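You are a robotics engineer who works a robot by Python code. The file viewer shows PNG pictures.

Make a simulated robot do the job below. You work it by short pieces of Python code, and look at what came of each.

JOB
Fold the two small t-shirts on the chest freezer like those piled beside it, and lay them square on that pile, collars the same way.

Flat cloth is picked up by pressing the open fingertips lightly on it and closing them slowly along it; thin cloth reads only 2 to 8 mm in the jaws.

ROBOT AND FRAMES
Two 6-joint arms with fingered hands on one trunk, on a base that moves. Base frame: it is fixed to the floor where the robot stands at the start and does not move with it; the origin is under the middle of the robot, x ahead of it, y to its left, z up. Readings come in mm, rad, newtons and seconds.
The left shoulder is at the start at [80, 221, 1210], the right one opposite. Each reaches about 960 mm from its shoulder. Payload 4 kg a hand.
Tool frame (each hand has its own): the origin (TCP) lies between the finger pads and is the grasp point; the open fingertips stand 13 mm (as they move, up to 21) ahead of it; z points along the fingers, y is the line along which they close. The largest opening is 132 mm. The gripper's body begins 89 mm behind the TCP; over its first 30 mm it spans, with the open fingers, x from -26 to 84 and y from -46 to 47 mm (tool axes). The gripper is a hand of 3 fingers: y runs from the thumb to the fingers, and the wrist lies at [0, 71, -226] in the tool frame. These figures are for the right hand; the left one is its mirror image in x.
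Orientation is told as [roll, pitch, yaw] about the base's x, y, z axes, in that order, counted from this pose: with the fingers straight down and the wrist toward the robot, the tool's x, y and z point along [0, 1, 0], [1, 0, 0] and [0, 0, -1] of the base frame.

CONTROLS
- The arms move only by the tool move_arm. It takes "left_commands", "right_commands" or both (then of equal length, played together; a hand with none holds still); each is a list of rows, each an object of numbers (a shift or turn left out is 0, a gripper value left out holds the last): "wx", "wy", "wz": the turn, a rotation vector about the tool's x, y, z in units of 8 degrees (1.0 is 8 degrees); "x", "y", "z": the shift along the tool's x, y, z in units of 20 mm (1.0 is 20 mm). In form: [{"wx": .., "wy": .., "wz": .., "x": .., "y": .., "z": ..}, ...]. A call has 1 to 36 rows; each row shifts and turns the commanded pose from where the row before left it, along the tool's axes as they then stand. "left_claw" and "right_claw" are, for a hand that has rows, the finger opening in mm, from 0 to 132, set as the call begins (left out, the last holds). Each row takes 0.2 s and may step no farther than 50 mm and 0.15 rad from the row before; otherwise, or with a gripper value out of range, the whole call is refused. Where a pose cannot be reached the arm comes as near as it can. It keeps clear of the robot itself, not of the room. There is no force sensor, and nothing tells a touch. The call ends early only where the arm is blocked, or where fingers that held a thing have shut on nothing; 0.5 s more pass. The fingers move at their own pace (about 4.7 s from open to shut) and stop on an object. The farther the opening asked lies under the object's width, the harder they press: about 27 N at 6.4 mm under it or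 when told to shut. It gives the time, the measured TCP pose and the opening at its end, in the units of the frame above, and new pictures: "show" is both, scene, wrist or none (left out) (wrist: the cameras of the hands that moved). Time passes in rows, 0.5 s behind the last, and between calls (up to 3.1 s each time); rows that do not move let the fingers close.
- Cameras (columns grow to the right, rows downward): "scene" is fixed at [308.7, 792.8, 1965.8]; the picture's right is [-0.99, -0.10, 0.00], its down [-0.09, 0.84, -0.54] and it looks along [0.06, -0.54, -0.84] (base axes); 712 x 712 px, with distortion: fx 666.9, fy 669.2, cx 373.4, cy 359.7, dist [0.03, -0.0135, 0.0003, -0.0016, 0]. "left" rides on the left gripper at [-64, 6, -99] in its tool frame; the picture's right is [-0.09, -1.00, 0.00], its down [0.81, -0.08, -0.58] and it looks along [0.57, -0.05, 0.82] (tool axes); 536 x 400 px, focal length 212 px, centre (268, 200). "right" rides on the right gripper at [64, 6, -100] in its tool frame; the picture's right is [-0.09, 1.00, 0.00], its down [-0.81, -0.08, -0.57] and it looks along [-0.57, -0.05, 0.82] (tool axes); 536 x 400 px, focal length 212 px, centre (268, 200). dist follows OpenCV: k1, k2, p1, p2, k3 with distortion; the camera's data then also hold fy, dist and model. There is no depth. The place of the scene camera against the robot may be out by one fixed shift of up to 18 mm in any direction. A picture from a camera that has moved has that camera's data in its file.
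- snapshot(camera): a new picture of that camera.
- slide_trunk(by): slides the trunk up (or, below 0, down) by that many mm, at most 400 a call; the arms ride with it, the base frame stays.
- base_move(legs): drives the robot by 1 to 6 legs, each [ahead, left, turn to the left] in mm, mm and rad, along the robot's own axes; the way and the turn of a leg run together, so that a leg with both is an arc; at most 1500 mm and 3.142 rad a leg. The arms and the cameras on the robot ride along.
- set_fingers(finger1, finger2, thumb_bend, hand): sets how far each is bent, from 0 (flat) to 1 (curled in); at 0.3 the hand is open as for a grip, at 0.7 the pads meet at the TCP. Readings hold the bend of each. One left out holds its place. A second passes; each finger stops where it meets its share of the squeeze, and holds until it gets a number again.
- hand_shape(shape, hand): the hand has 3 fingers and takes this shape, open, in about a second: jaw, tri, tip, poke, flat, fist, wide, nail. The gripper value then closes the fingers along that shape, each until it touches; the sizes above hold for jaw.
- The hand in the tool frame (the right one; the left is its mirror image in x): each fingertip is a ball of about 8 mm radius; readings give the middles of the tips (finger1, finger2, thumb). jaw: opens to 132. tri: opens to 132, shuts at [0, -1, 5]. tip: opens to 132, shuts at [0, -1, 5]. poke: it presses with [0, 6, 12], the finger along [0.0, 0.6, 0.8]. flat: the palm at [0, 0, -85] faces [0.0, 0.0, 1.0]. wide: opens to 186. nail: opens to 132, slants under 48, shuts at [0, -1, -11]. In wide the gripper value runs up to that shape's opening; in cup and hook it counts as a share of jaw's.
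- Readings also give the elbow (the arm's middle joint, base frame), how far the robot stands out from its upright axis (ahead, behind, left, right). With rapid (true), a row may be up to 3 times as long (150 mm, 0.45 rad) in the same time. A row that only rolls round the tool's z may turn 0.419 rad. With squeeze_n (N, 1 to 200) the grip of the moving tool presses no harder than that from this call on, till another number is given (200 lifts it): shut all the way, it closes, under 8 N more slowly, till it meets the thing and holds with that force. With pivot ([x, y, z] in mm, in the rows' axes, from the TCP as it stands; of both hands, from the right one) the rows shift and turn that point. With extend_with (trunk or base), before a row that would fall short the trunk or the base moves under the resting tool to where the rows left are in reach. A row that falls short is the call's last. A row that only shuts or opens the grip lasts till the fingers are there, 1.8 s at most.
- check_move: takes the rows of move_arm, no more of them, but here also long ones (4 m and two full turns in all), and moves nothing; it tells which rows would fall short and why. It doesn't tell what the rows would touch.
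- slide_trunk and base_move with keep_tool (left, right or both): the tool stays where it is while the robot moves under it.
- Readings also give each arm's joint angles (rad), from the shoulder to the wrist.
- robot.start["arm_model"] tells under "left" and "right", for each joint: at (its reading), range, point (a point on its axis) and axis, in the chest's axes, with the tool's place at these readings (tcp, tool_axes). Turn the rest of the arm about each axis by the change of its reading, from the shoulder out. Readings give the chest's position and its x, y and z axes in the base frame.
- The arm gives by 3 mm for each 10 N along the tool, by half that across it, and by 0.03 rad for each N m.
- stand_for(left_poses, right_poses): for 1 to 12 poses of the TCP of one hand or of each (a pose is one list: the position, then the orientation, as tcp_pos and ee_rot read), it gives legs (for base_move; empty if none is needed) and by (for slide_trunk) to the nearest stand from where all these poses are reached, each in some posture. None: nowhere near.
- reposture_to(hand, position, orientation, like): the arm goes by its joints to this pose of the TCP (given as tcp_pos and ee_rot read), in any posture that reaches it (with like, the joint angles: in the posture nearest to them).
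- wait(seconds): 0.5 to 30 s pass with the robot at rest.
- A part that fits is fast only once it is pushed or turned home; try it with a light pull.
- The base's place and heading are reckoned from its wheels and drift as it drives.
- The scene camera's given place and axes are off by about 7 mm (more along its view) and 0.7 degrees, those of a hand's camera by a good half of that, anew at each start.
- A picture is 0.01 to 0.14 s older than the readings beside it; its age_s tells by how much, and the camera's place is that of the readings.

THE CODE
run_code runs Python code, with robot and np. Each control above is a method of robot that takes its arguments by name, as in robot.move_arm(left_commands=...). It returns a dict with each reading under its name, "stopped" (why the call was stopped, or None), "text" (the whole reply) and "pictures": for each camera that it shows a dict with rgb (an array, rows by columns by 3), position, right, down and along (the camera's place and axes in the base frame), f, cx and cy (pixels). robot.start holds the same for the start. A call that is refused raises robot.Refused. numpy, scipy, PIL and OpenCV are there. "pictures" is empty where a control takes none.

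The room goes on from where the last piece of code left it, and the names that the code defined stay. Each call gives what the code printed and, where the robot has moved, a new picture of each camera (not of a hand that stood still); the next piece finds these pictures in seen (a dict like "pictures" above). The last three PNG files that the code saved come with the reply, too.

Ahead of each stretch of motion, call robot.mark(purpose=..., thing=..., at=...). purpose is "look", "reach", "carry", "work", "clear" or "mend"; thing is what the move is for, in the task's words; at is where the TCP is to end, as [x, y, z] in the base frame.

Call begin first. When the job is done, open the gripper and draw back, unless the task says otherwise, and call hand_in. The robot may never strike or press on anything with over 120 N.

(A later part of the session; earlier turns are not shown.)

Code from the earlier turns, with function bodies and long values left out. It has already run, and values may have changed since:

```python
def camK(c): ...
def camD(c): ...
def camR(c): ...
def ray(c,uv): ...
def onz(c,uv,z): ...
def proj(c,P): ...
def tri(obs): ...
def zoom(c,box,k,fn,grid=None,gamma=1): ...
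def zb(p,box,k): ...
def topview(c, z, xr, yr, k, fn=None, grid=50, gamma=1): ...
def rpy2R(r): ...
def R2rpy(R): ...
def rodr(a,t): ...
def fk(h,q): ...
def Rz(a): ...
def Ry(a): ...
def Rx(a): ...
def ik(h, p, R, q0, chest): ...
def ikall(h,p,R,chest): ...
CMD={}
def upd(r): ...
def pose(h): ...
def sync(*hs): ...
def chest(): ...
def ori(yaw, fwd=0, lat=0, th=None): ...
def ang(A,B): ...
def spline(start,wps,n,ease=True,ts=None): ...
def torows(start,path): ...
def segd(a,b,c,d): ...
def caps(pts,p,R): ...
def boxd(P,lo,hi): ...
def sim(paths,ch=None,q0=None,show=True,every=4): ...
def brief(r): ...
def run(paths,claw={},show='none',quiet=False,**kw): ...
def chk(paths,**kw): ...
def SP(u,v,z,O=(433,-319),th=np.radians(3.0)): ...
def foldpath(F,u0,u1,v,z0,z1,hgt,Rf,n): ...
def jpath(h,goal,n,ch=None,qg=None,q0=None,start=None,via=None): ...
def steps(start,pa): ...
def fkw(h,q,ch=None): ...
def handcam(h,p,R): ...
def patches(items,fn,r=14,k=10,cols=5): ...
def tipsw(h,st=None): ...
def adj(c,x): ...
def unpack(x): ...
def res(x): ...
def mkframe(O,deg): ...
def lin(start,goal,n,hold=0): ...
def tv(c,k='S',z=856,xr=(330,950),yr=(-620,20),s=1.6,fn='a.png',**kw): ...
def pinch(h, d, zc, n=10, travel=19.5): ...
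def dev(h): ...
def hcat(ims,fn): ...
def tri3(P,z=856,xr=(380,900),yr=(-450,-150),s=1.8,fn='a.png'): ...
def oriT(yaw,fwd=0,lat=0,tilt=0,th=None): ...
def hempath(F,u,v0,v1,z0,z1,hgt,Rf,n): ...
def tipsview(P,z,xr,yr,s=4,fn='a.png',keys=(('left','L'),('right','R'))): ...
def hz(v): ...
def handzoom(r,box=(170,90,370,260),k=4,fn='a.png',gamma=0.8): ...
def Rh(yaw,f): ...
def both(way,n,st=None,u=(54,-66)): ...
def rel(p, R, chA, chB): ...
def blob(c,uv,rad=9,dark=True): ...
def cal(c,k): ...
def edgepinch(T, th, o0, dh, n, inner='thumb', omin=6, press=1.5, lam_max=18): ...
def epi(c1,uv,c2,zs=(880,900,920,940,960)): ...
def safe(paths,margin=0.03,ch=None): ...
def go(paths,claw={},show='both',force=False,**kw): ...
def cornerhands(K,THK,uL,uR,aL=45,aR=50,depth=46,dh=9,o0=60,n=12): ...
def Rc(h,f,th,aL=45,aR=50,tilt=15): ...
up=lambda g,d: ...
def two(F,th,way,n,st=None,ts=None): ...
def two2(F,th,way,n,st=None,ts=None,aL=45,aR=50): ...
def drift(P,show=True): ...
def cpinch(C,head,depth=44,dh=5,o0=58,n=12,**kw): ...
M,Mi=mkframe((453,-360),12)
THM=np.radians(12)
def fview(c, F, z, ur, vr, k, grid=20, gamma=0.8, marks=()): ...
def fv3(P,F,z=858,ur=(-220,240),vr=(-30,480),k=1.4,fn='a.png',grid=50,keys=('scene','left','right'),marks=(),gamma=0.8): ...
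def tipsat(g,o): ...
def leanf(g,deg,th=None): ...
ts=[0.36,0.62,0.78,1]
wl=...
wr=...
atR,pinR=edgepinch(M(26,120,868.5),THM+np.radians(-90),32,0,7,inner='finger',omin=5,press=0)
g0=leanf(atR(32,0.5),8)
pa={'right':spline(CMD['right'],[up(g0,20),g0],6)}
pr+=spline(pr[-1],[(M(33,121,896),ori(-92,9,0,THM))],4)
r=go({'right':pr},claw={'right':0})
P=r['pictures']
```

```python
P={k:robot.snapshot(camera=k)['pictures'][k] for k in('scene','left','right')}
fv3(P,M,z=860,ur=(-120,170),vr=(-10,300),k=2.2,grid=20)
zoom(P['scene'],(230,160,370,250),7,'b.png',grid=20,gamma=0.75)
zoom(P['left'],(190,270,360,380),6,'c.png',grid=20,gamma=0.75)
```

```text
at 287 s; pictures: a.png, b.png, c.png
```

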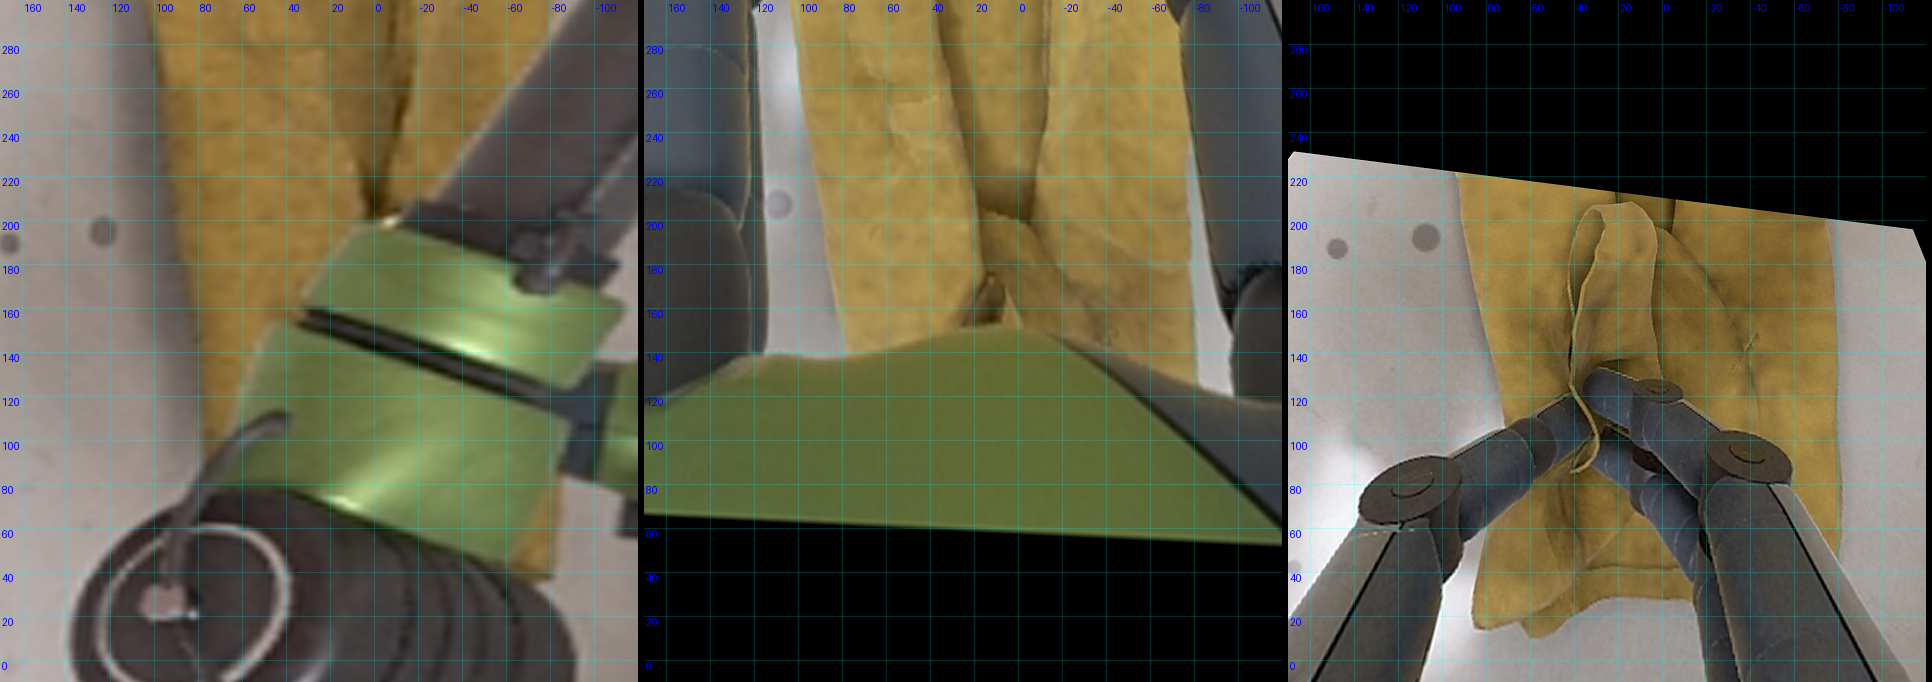

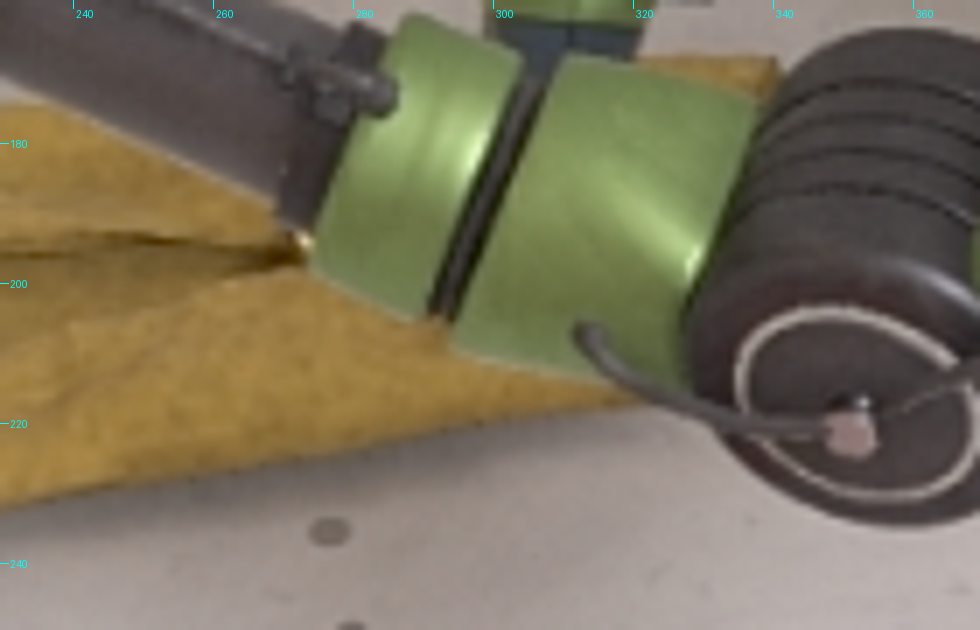

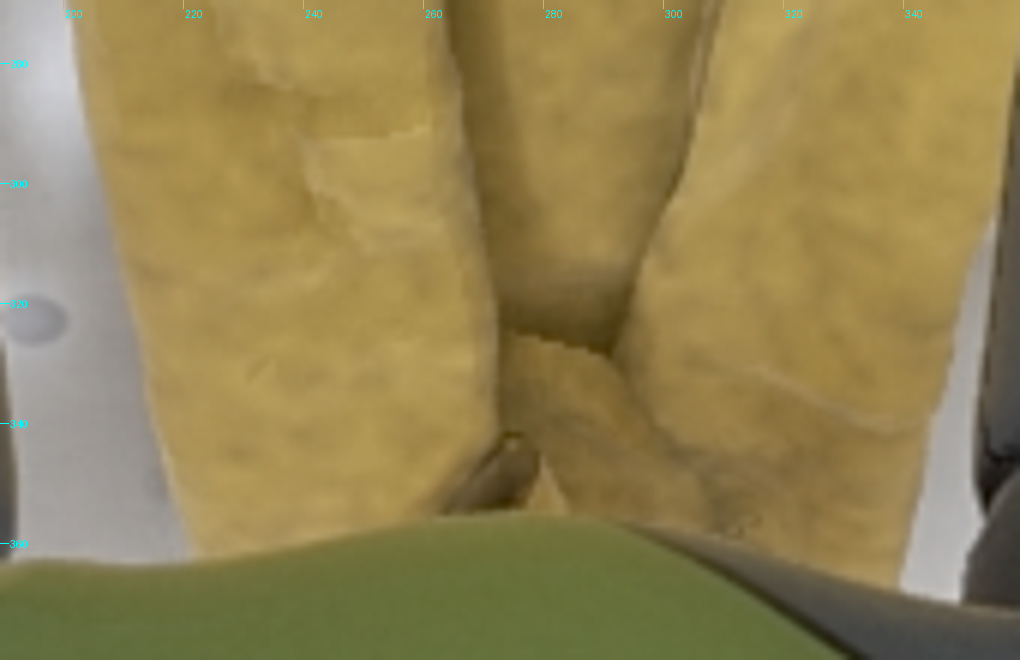

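```python
robot.mark(purpose='mend',thing='left flap of the yellow t-shirt',at=[float(x) for x in M(54,120,874)])
gd=leanf(atR(5,0.5),8)
r=go({'right':spline(CMD['right'],[gd],4)},show='none',quiet=True)
pr=[leanf(atR(min(40,max(5,-6+28*(0.2*(i+1)+0.33))),0.3),8) for i in range(8)]
pr+=spline(pr[-1],[(M(56,120,886),pr[-1][1])],2)
r=go({'right':pr},claw={'right':40})
P=r['pictures']
zoom(P['right'],(150,20,420,300),3,'b.png',grid=20,gamma=0.75)
fv3(P,M,z=862,ur=(-120,170),vr=(-10,300),k=2.6,grid=20,keys=('scene','right'))
```

```text
t 290.8 stopped None
left [ 830.2 -234.   928.1] dev [ 0.19 -0.14 -1.9 ] rot0.009 open 31.1 q [-0.18  0.85  1.07  0.61 -1.43  1.89] tips [[-12.8, 23.6, 4.8], [11.7, 21.8, 5.0], [0.6, -24.5, 3.8]]
right [ 559.3 -279.8  885.5] dev [ 0.57  0.47 -0.5 ] rot0.008 open 30.0 q [-0.35  0.28  1.95  0.69 -1.86  2.05] tips [[12.7, 21.4, 5.6], [-11.6, 23.2, 5.3], [-0.5, -24.6, 4.1]]
at 291 s; pictures: scene, right, b.png, a.png
```

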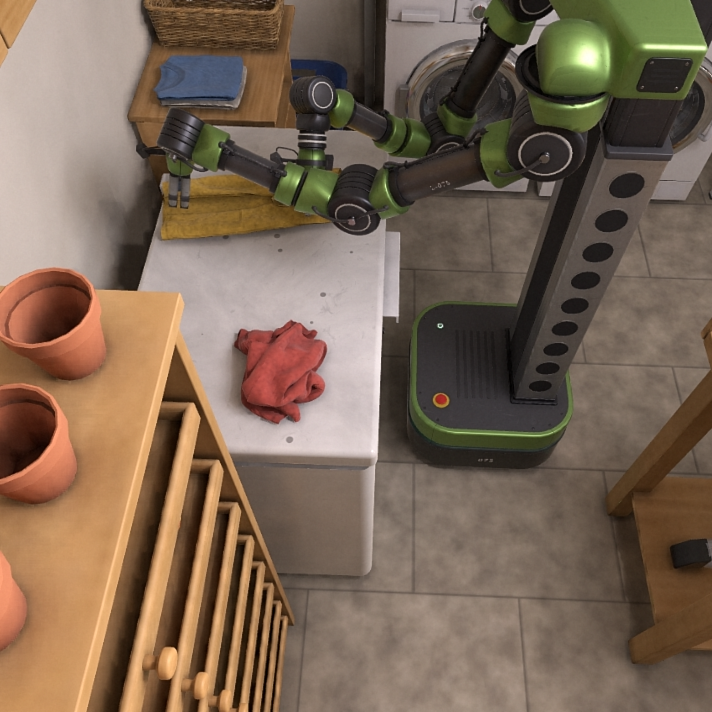

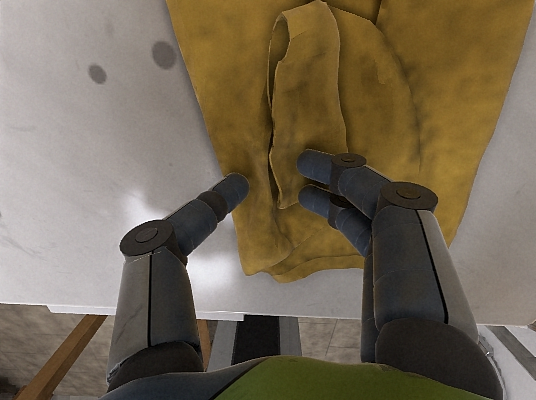

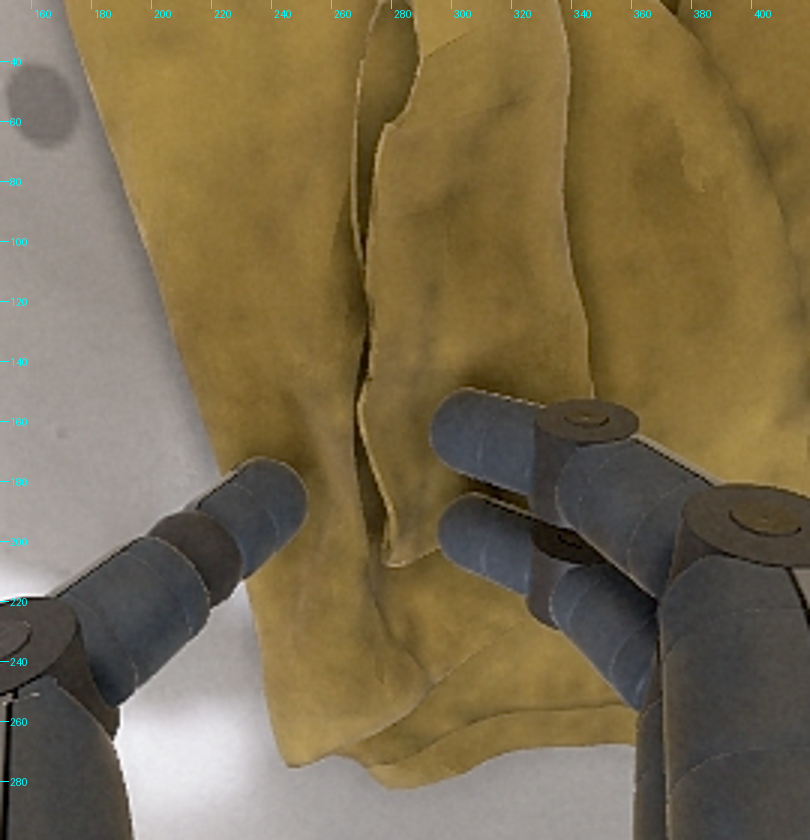

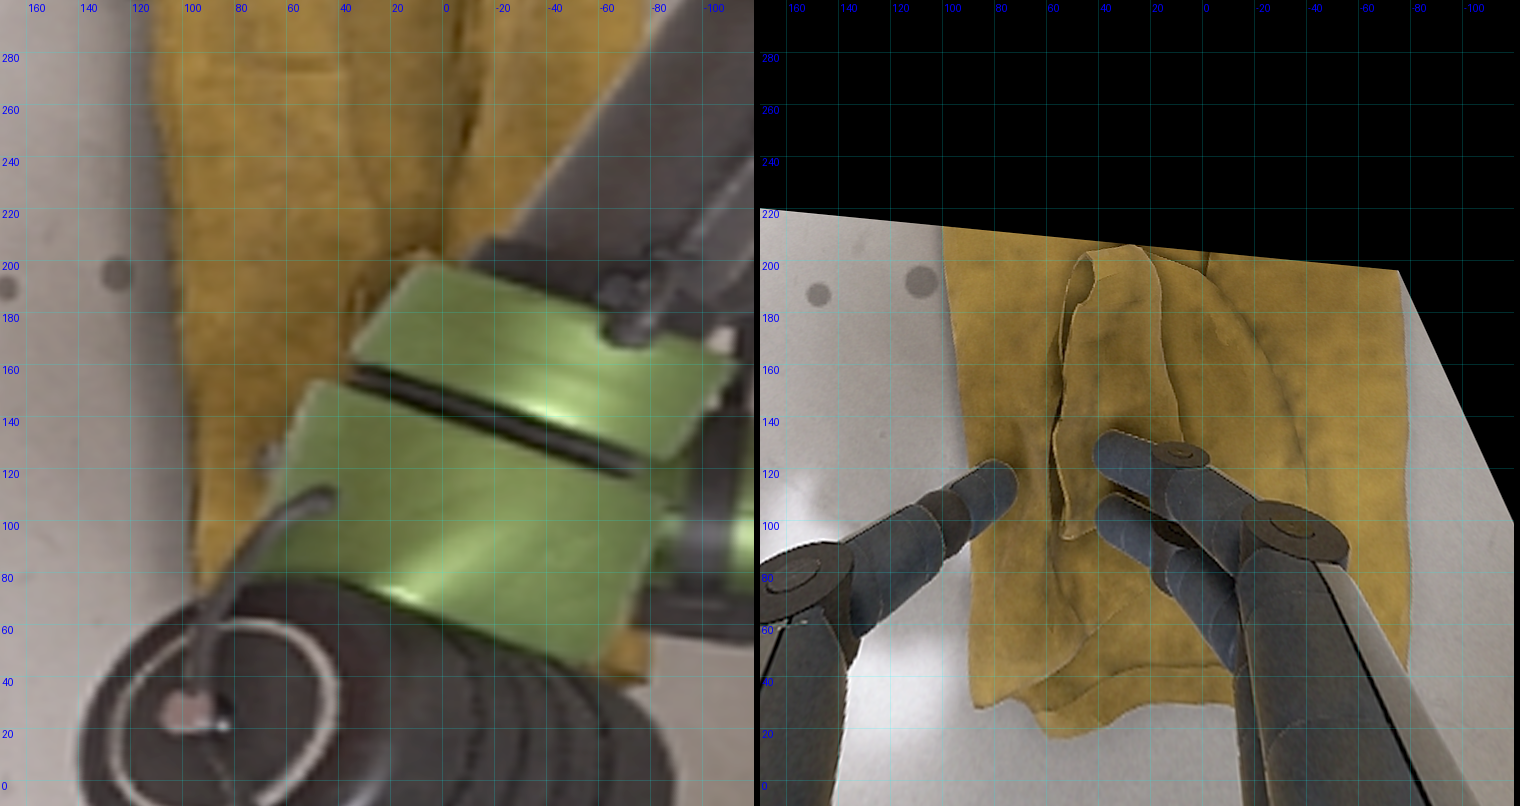

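```python
wr=[(M(50,121,884),ori(-90,8,8,THM)),(M(28,124,882),ori(-90,8,4,THM)),(M(0,130,882),ori(-90,8,-6,THM)),(M(-35,136,883),ori(-90,9,-12,THM)),(M(-75,138,885),ori(-90,10,-13,THM)),(M(-85,130,920),ori(-92,12,-8,THM))]
pa={'right':spline(CMD['right'],wr,18,ease=False)}
sim(pa,every=6)
robot.mark(purpose='work',thing='smooth the left cuff of the yellow t-shirt',at=[float(x) for x in wr[-1][0]])
r=go(pa)
P=r['pictures']
fv3(P,M,z=864,ur=(-140,170),vr=(-10,300),k=2.6,grid=20,keys=('scene','right'))
```

```text
0 | r [ 559 -281  886] q[-0.32  0.27  1.95  0.74 -1.84  2.04] e0 dq0.04 freezer73  self87 
 6 | r [ 574 -320  882] q[-0.25  0.28  1.94  0.71 -1.9   1.97] e0 dq0.04 freezer70  self117 
12 | r [ 598 -381  883] q[-0.21  0.3   1.94  0.53 -2.01  1.84] e0 dq0.03 freezer65  self151 
13 | r [ 602 -394  884] q[-0.18  0.29  1.94  0.53 -2.01  1.81] e3 dq0.03 freezer65  self164 !!
14 | r [ 604 -404  885] q[-0.16  0.28  1.95  0.53 -2.01  1.79] e4 dq0.02 freezer66  self172 !!
15 | r [ 603 -410  890] q[-0.13  0.28  1.98  0.57 -2.01  1.8 ] e5 dq0.04 freezer67  self179 !!
16 | r [ 601 -414  903] q[-0.11  0.28  2.01  0.61 -2.01  1.82] e8 dq0.04 freezer67  self181 !!
17 | r [ 598 -416  920] q[-0.09  0.27  2.06  0.65 -2.01  1.85] e12 dq0.05 freezer67  self181 !!
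right row 10 e0.0 [-0.25  0.3   1.93  0.56 -1.98  1.9 ]
Traceback (most recent call last):
  File "code121", line 5, in <module>
    r=go(pa)
  File "code65", line 13, in go
    if not force: assert safe(paths),'path not safe'
                         ~~~~^^^^^^^
AssertionError: path not safe
at 291 s; pictures: none, as the robot has not moved
```

```python
wr=[(M(50,121,884),ori(-90,8,8,THM)),(M(28,124,882),ori(-90,9,4,THM)),(M(0,130,882),ori(-90,13,-5,THM)),(M(-35,136,883.5),ori(-90,19,-11,THM)),(M(-75,138,885.5),ori(-90,22,-13,THM)),(M(-85,130,920),ori(-92,24,-4,THM))]
pa={'right':spline(CMD['right'],wr,18,ease=False)}
sim(pa,every=6)
robot.mark(purpose='work',thing='smooth the left cuff of the yellow t-shirt',at=[float(x) for x in wr[-1][0]])
r=go(pa)
P=r['pictures']
fv3(P,M,z=864,ur=(-140,170),vr=(-10,300),k=2.6,grid=20,keys=('scene','right'))
```

```text
0 | r [ 559 -281  886] q[-0.32  0.27  1.95  0.74 -1.84  2.04] e0 dq0.05 freezer73  self87 
 6 | r [ 576 -324  882] q[-0.25  0.25  1.98  0.68 -1.87  1.92] e0 dq0.05 freezer76  self121 
12 | r [ 601 -391  884] q[-0.18  0.19  2.07  0.52 -1.88  1.69] e0 dq0.04 freezer87  self170 
17 | r [ 598 -416  920] q[-0.03  0.18  2.16  0.72 -1.9   1.72] e0 dq0.06 freezer90  self195 
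t 295.1 stopped None
left [ 830.2 -234.3  928.1] dev [ 0.19 -0.44 -1.9 ] rot0.009 open 31.1 q [-0.18  0.85  1.07  0.61 -1.42  1.89] tips [[-12.8, 23.6, 4.8], [11.7, 21.8, 5.0], [0.6, -24.5, 3.8]]
right [ 598.1 -416.3  919.9] dev [ 0.27 -0.19 -0.1 ] rot0.003 open 40.3 q [-0.04  0.18  2.17  0.72 -1.9   1.72] tips [[11.3, 27.5, 5.5], [-12.0, 28.0, 4.4], [0.3, -29.9, 4.1]]
at 295 s; pictures: scene, right, a.png
```

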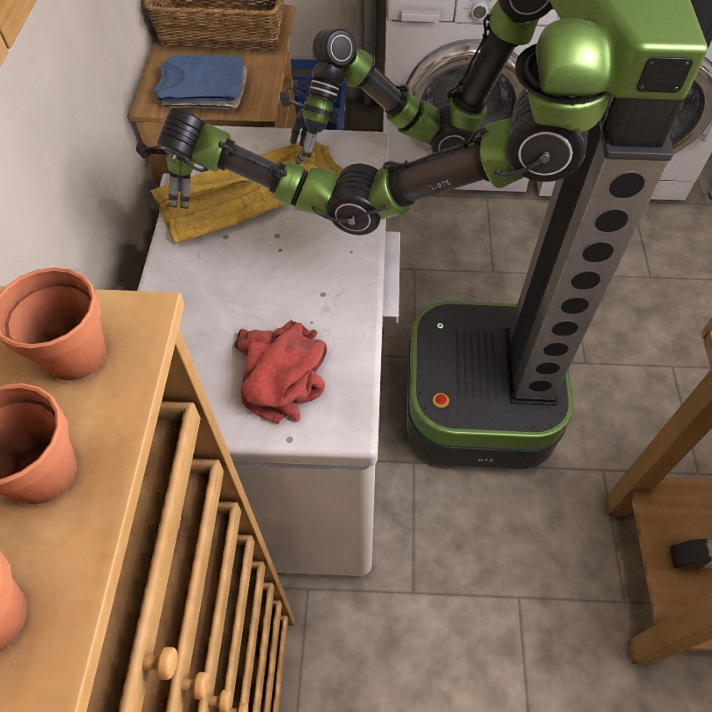

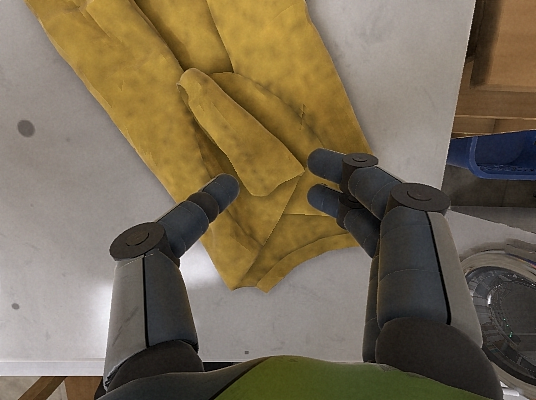

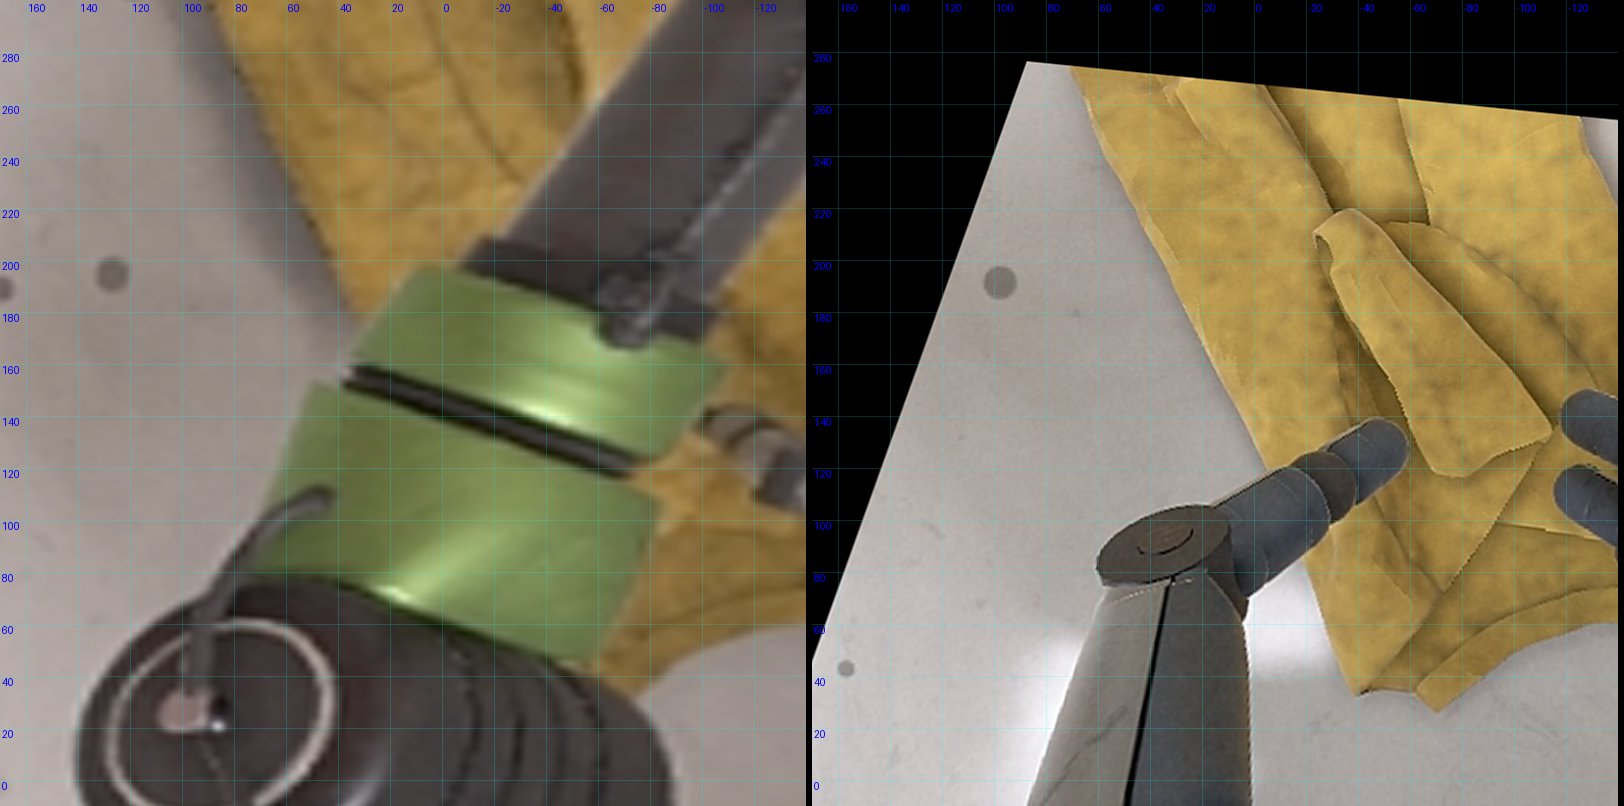

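```python
Pprev=P
P={k:robot.snapshot(camera=k)['pictures'][k] for k in('scene','left','right')}
M2,M2i=mkframe(M(-112,45,0)[:2],36);print(M(-112,45,0))
fv3(P,M2,z=864,ur=(-170,170),vr=(-40,480),k=1.8,grid=20)
zoom(P['left'],(150,60,480,380),3,'b.png',grid=20,gamma=0.75)
zoom(P['right'],(150,50,380,300),4,'c.png',grid=20,gamma=0.75)
```

```text
[ 520.3 -460.2    0. ]
at 295 s; pictures: a.png, b.png, c.png
```

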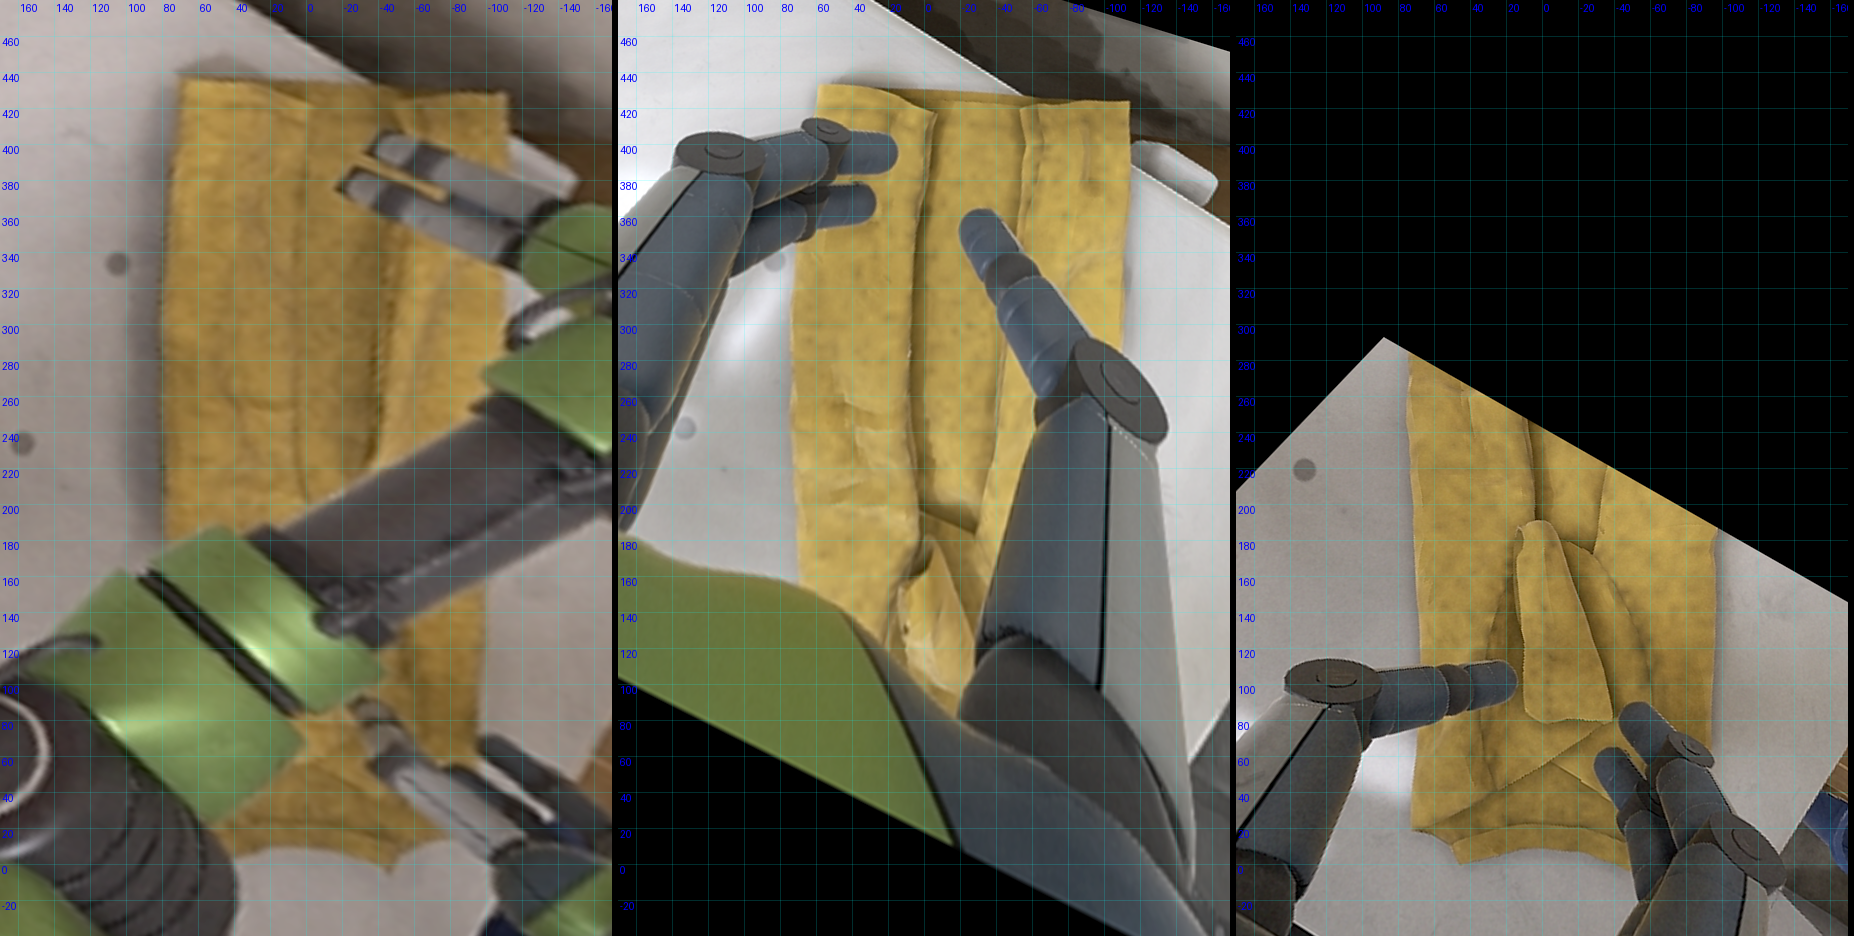

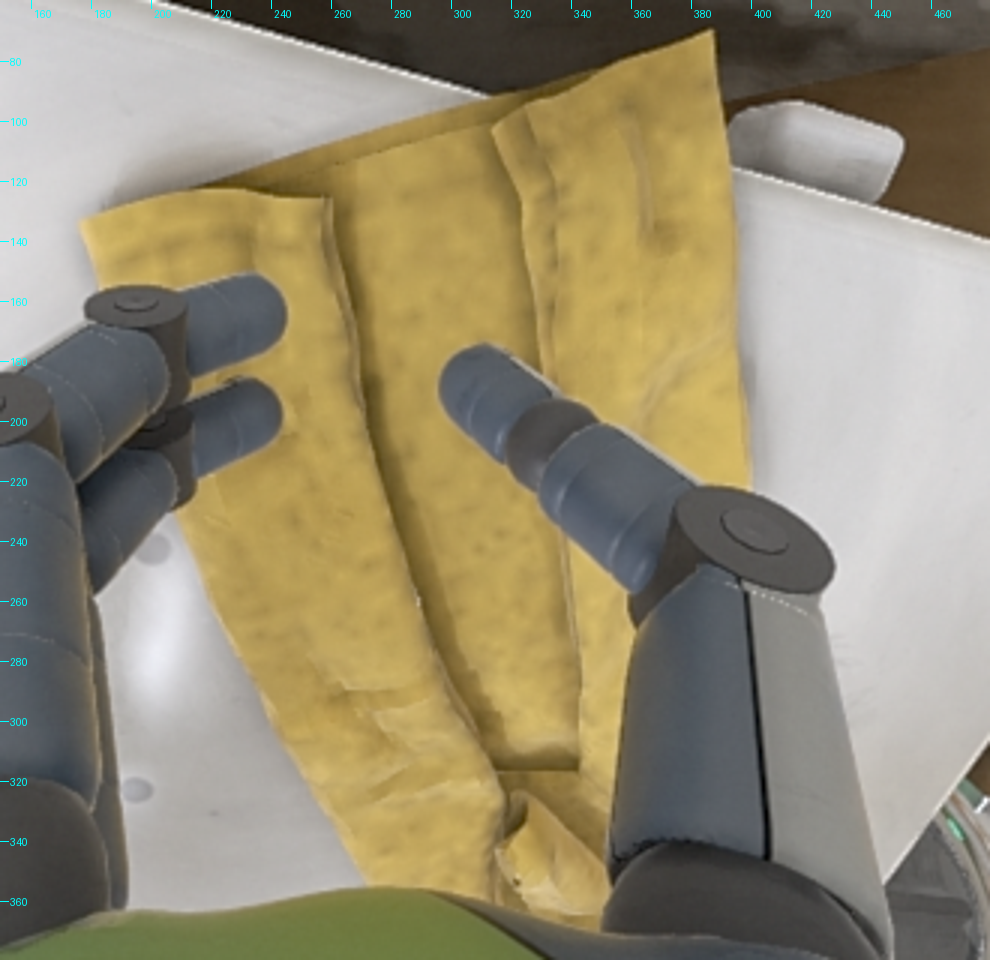

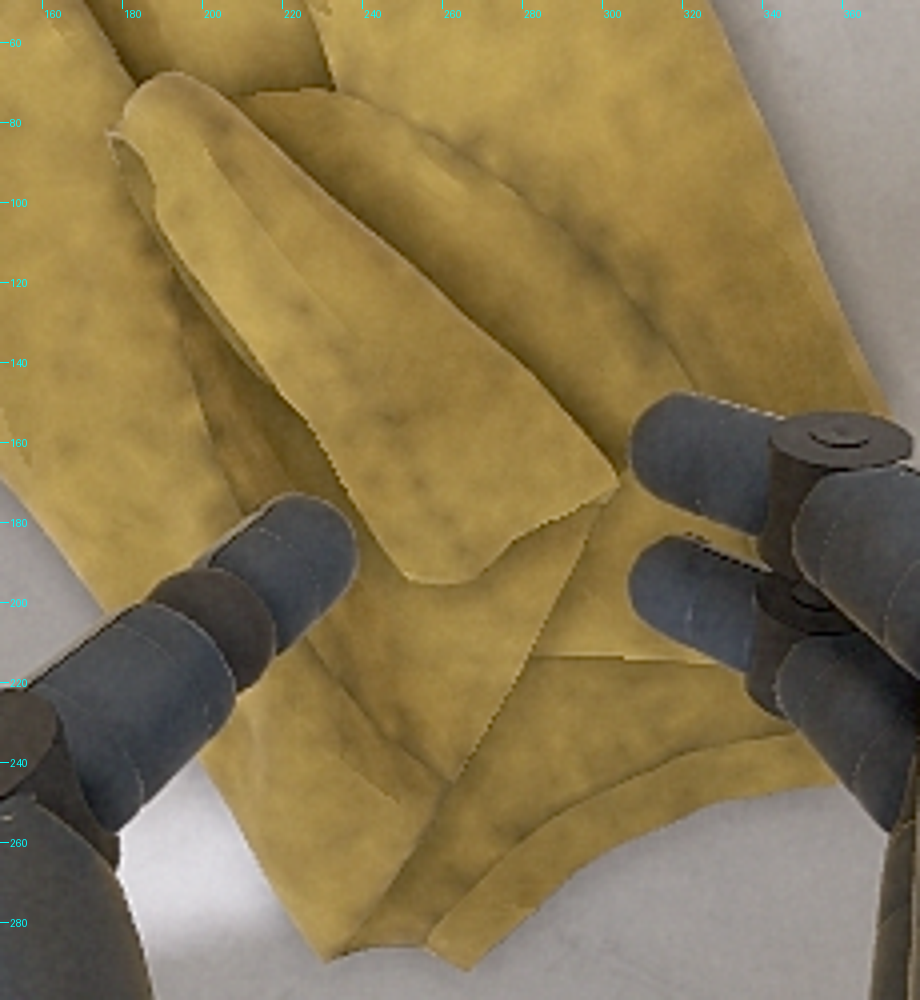

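```python
cS,cL,cR=cal(P['scene'],'S'),cal(P['left'],'L'),cal(P['right'],'R')
for n,o in {'cuffbot':[(cL,(315.5,341)),(cR,(177,83))],'armpitR':[(cL,(343,316)),(cR,(233,72))],'hemL':[(cL,(176,132)),(cS,(175.5,243))],'hemR':[(cL,(387,70)),(cS,(150,191))]}.items():
    p,e=tri(o);print(n,M2i(p),p[2],np.round(e,1))
zoom(P['left'],(280,300,380,370),9,'b.png',grid=10,gamma=0.75)
zoom(P['scene'],(270,130,360,200),10,'c.png',grid=10,gamma=0.75)
```

```text
cuffbot [ 10.54 179.53] 880.1210985170266 [0.1 0.1]
armpitR [-29.34 174.75] 857.3825302478633 [1. 1.]
hemL [ 60.61 434.57] 854.8601712018061 [0. 0.]
hemR [-122.56  425.3 ] 851.4089287835324 [2. 2.]
at 295 s; pictures: b.png, c.png
```

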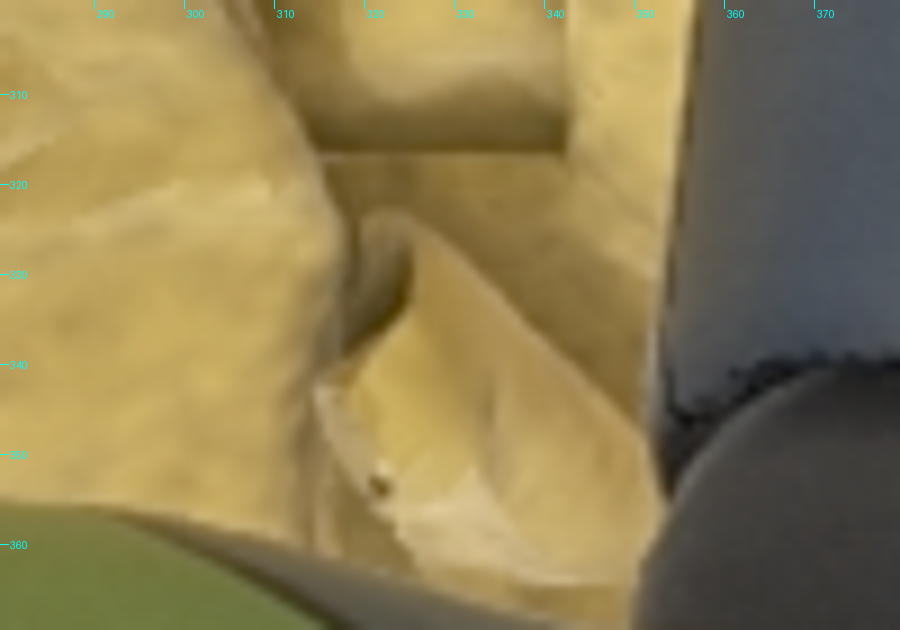

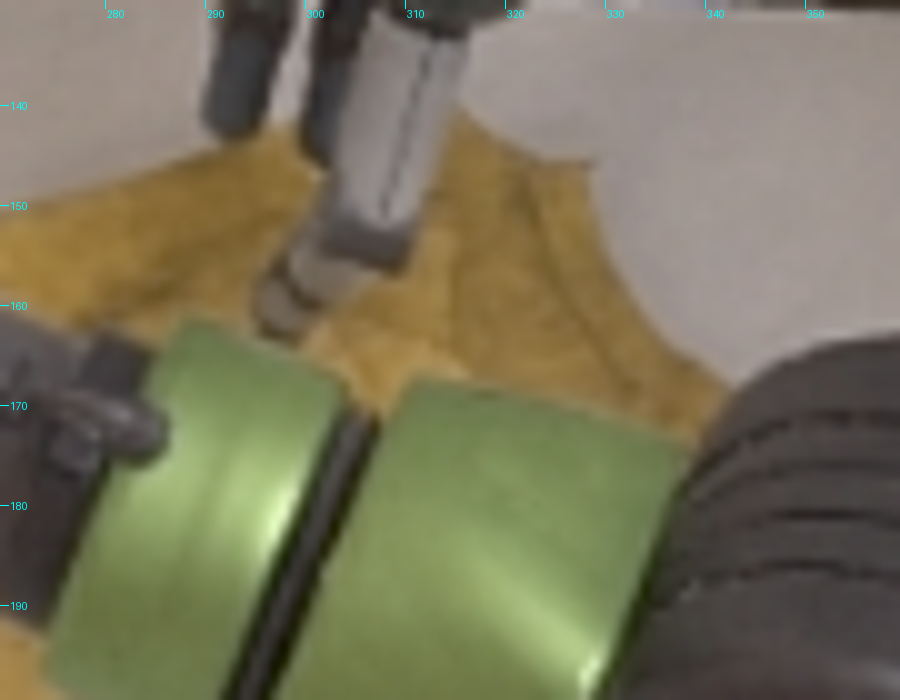

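```python
THM2=np.radians(35)
gL=(M2(-20,305,867),ori(80,2,0,THM2))
RR=ori(-95,8,0,THM2);gR=(M2(6,113,880.5),RR)
pa={'left':spline(CMD['left'],[up(gL,25),gL],9),'right':spline(CMD['right'],[up(gR,24),gR],9)}
q=sim(pa,every=8)
sim({'right':[(M2(-30,125,915),ori(-95,10,5,THM2))]},q0=q);sim({'right':[(M2(-62,130,886),ori(-95,10,12,THM2))]},q0=q)
print(safe(pa))
```

```text
0 | l [ 822 -244  930] q[-0.2   0.85  1.07  0.61 -1.43  1.93] e0 dq0.04 freezer138 | r [ 599 -412  920] q[-0.04  0.2   2.13  0.74 -1.93  1.72] e0 dq0.04 freezer84  self184 
 3 | l [ 791 -282  917] q[-0.27  0.82  1.11  0.55 -1.42  2.13] e0 dq0.07 freezer128 | r [ 605 -396  916] q[-0.06  0.28  2.01  0.81 -2.01  1.71] e10 dq0.04 freezer65  self136 !!
 4 | l [ 783 -291  908] q[-0.29  0.82  1.09  0.53 -1.41  2.19] e0 dq0.06 freezer119 | r [ 607 -392  913] q[-0.06  0.3   1.96  0.84 -2.01  1.7 ] e19 dq0.04 freezer63  self121 !!
 5 | l [ 780 -296  898] q[-0.29  0.83  1.05  0.52 -1.39  2.24] e0 dq0.05 freezer110 | r [ 608 -390  910] q[-0.06  0.31  1.92  0.86 -2.01  1.68] e29 dq0.04 freezer61  self113 !!
 6 | l [ 779 -297  889] q[-0.3   0.84  1.01  0.51 -1.37  2.25] e0 dq0.04 freezer101 | r [ 608 -389  905] q[-0.06  0.31  1.89  0.87 -2.01  1.66] e38 dq0.04 freezer60  self110 !!
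 7 | l [ 779 -297  877] q[-0.3   0.83  0.98  0.52 -1.35  2.24] e0 dq0.03 freezer89 | r [ 608 -389  894] q[-0.07  0.31  1.86  0.86 -2.01  1.64] e35 dq0.02 freezer61  self109 !!
 8 | l [ 779 -297  867] q[-0.3   0.83  0.96  0.52 -1.33  2.23] e0 dq0.02 freezer79 | r [ 608 -389  880] q[-0.07  0.31  1.83  0.85 -2.01  1.61] e30 dq0.03 freezer62  self109 !!
 0 | r [ 639 -411  915] q[ 0.03  0.39  1.77  0.99 -2.01  1.63] e40 dq0.14 freezer52  self98 !!
 0 | r [ 662 -434  886] q[ 0.11  0.46  1.55  1.06 -2.01  1.54] e34 dq0.28 freezer54  self104 !!
right row 2 e0.3 [-0.05  0.27  2.05  0.79 -2.01  1.72]
False
at 295 s; pictures: none, as the robot has not moved
```

```python
for dz in(50,80):
  ch2=list(chest());ch2[2]+=dz;ch2=tuple(ch2)
  for yw,f in((-105,10),(-112,12)):
    print(dz,yw,f)
    Rr=lambda lat,f=f:ori(yw+35-12,f,lat,np.radians(12))
    q=sim({'left':[gL],'right':[(gR[0],Rr(0))]},ch=ch2)
    sim({'right':[(M2(-30,125,915),Rr(5))]},q0=q,ch=ch2);sim({'right':[(M2(-62,130,886),Rr(12))]},q0=q,ch=ch2)
```

```text
50 -105 10
 0 | l [ 779 -297  867] q[-0.3   0.82  0.83  0.54 -1.21  2.15] e0 dq0.27 freezer79 | r [ 608 -389  880] q[-0.08  0.27  1.79  0.75 -1.94  1.62] e0 dq0.38 freezer91  self112 
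 0 | r [ 639 -411  915] q[ 0.01  0.37  1.72  0.88 -2.    1.63] e0 dq0.12 freezer96  self99 
 0 | r [ 662 -434  886] q[ 0.11  0.41  1.54  0.97 -1.95  1.5 ] e0 dq0.25 freezer94  self106 
50 -112 12
 0 | l [ 779 -297  867] q[-0.3   0.82  0.83  0.54 -1.21  2.15] e0 dq0.27 freezer79 | r [ 608 -389  880] q[-0.08  0.22  1.84  0.74 -1.84  1.69] e0 dq0.33 freezer90  self116 
 0 | r [ 639 -411  915] q[ 0.02  0.33  1.77  0.87 -1.91  1.7 ] e0 dq0.12 freezer97  self100 
 0 | r [ 662 -434  886] q[ 0.12  0.36  1.59  0.98 -1.86  1.58] e0 dq0.24 freezer93  self108 
80 -105 10
 0 | l [ 779 -297  867] q[-0.3   0.83  0.73  0.56 -1.13  2.1 ] e0 dq0.34 freezer79 | r [ 608 -389  880] q[-0.08  0.24  1.73  0.73 -1.88  1.56] e0 dq0.44 freezer91  self112 
 0 | r [ 639 -411  915] q[ 0.01  0.34  1.67  0.85 -1.95  1.56] e0 dq0.12 freezer123  self99 
 0 | r [ 662 -434  886] q[ 0.11  0.39  1.47  0.95 -1.91  1.43] e0 dq0.26 freezer94  self106 
80 -112 12
 0 | l [ 779 -297  867] q[-0.3   0.83  0.73  0.56 -1.13  2.1 ] e0 dq0.34 freezer79 | r [ 608 -389  880] q[-0.08  0.2   1.78  0.73 -1.78  1.63] e0 dq0.39 freezer90  self116 
 0 | r [ 639 -411  915] q[ 0.02  0.3   1.72  0.85 -1.85  1.64] e0 dq0.12 freezer124  self100 
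 0 | r [ 662 -434  886] q[ 0.12  0.34  1.53  0.96 -1.82  1.51] e0 dq0.25 freezer93  self108
at 295 s; pictures: none, as the robot has not moved
```

```python
robot.mark(purpose='reach',thing='left cuff of the yellow t-shirt',at=[float(x) for x in gR[0]])
r=upd(robot.slide_trunk(by=60));sync()
Rr=lambda lat,f=11:ori(-110+35-13,f,lat,np.radians(13))
gR=(M2(6,113,880.5),Rr(0))
pa={'left':spline(CMD['left'],[up(gL,30),gL],11),'right':spline(CMD['right'],[up(gR,28),gR],11)}
q=sim(pa,every=10)
r=go(pa,claw={'left':50,'right':26})
P=r['pictures']
handzoom(r,(130,40,430,300),2.8,'b.png',gamma=0.75)
```

```text
0 | l [ 824 -241  983] q[-0.2   0.85  1.06  0.6  -1.41  1.91] e0 dq0.03 freezer192 | r [ 599 -412  974] q[-0.05  0.19  2.14  0.72 -1.9   1.73] e0 dq0.03 freezer121  self184 
10 | l [ 779 -297  867] q[-0.3   0.82  0.8   0.55 -1.18  2.14] e0 dq0.03 freezer79 | r [ 608 -389  880] q[-0.07  0.23  1.8   0.75 -1.86  1.66] e0 dq0.01 freezer90  self114 
t 299.6 stopped None
left [ 778.8 -298.1  868.2] dev [-0.01 -1.    1.2 ] rot0.008 open 50.0 q [-0.3   0.81  0.83  0.55 -1.2   2.14] tips [[-11.6, 32.2, 4.8], [11.5, 33.2, 4.8], [0.0, -34.0, 4.0]]
right [ 608.1 -388.8  881.7] dev [-0.09  0.12  1.2 ] rot0.005 open 26.6 q [-0.08  0.23  1.81  0.74 -1.86  1.66] tips [[11.9, 20.6, 4.8], [-12.4, 20.6, 4.9], [-0.8, -21.9, 3.4]]
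at 300 s; pictures: scene, right, left, b.png
```

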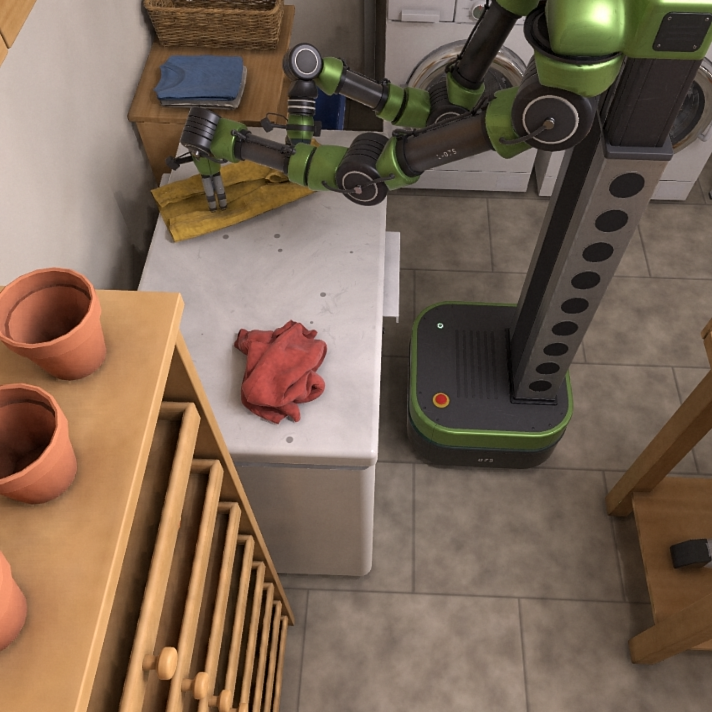

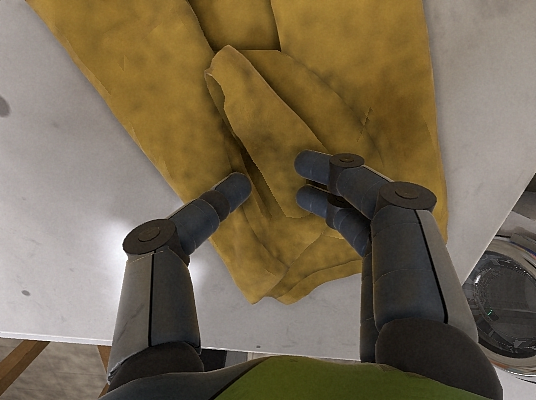

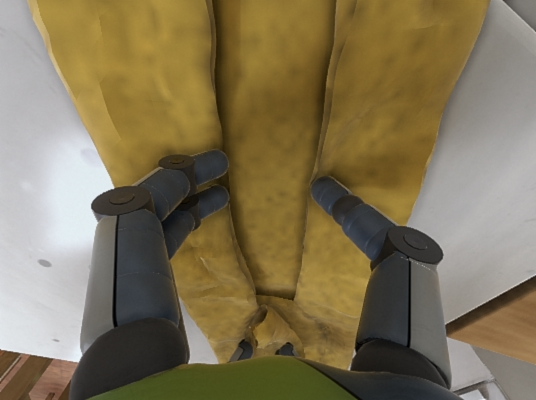

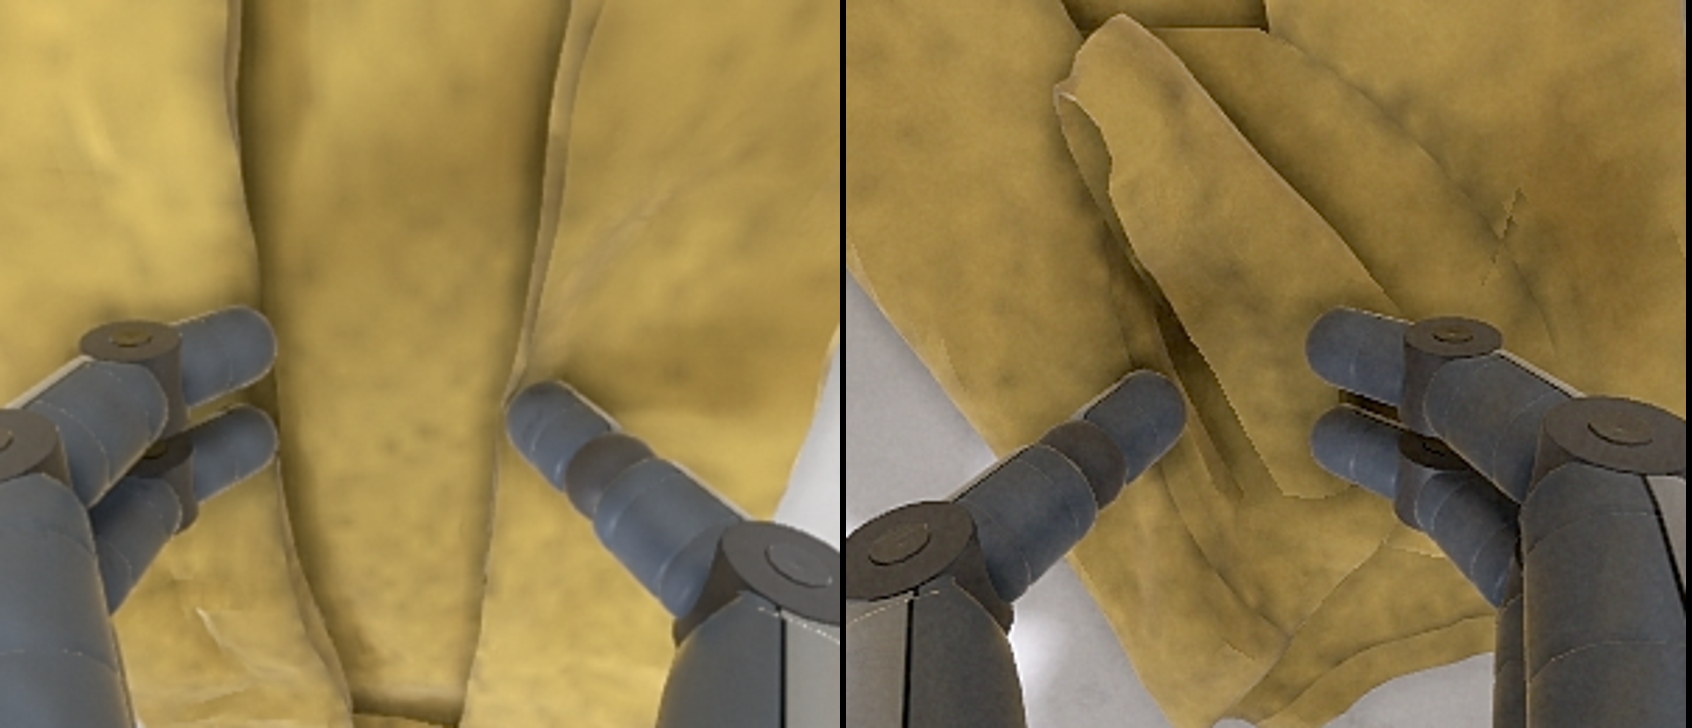

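```python
Rp=Rr(0);dy=Rp[:,1].copy();dy[2]=0
p=gR[0]+[0,0,-3.2]
r=go({'right':[(p,Rp)]},show='none',quiet=True)
pr=[(p+dy*min(9,2.8*(i+1)+2)+[0,0,min(2,0.6*max(0,i-1))],Rp) for i in range(7)]
pr+=spline(pr[-1],[(pr[-1][0]+dy*3+[0,0,16],Rp)],3)
r=go({'right':pr},claw={'right':0})
P=r['pictures']
zoom(P['right'],(130,20,420,320),3,'b.png',grid=20,gamma=0.75);print(M2i(CMD['right'][0]))
```

```text
t 302.8 stopped None
left [ 778.8 -298.2  868.2] dev [-0.01 -1.1   1.2 ] rot0.008 open 50.0 q [-0.3   0.81  0.83  0.55 -1.2   2.14] tips [[-11.6, 32.2, 4.8], [11.8, 32.7, 5.8], [0.0, -34.0, 4.0]]
right [ 611.5 -400.5  896.2] dev [0.21 0.02 0.9 ] rot0.004 open 0.0 q [-0.05  0.25  1.83  0.76 -1.9   1.67] tips [[11.5, 1.4, 4.3], [-11.5, 1.0, 4.4], [-0.3, 3.8, 2.0]]
[ -5.2  108.69]
at 303 s; pictures: scene, right, b.png
```

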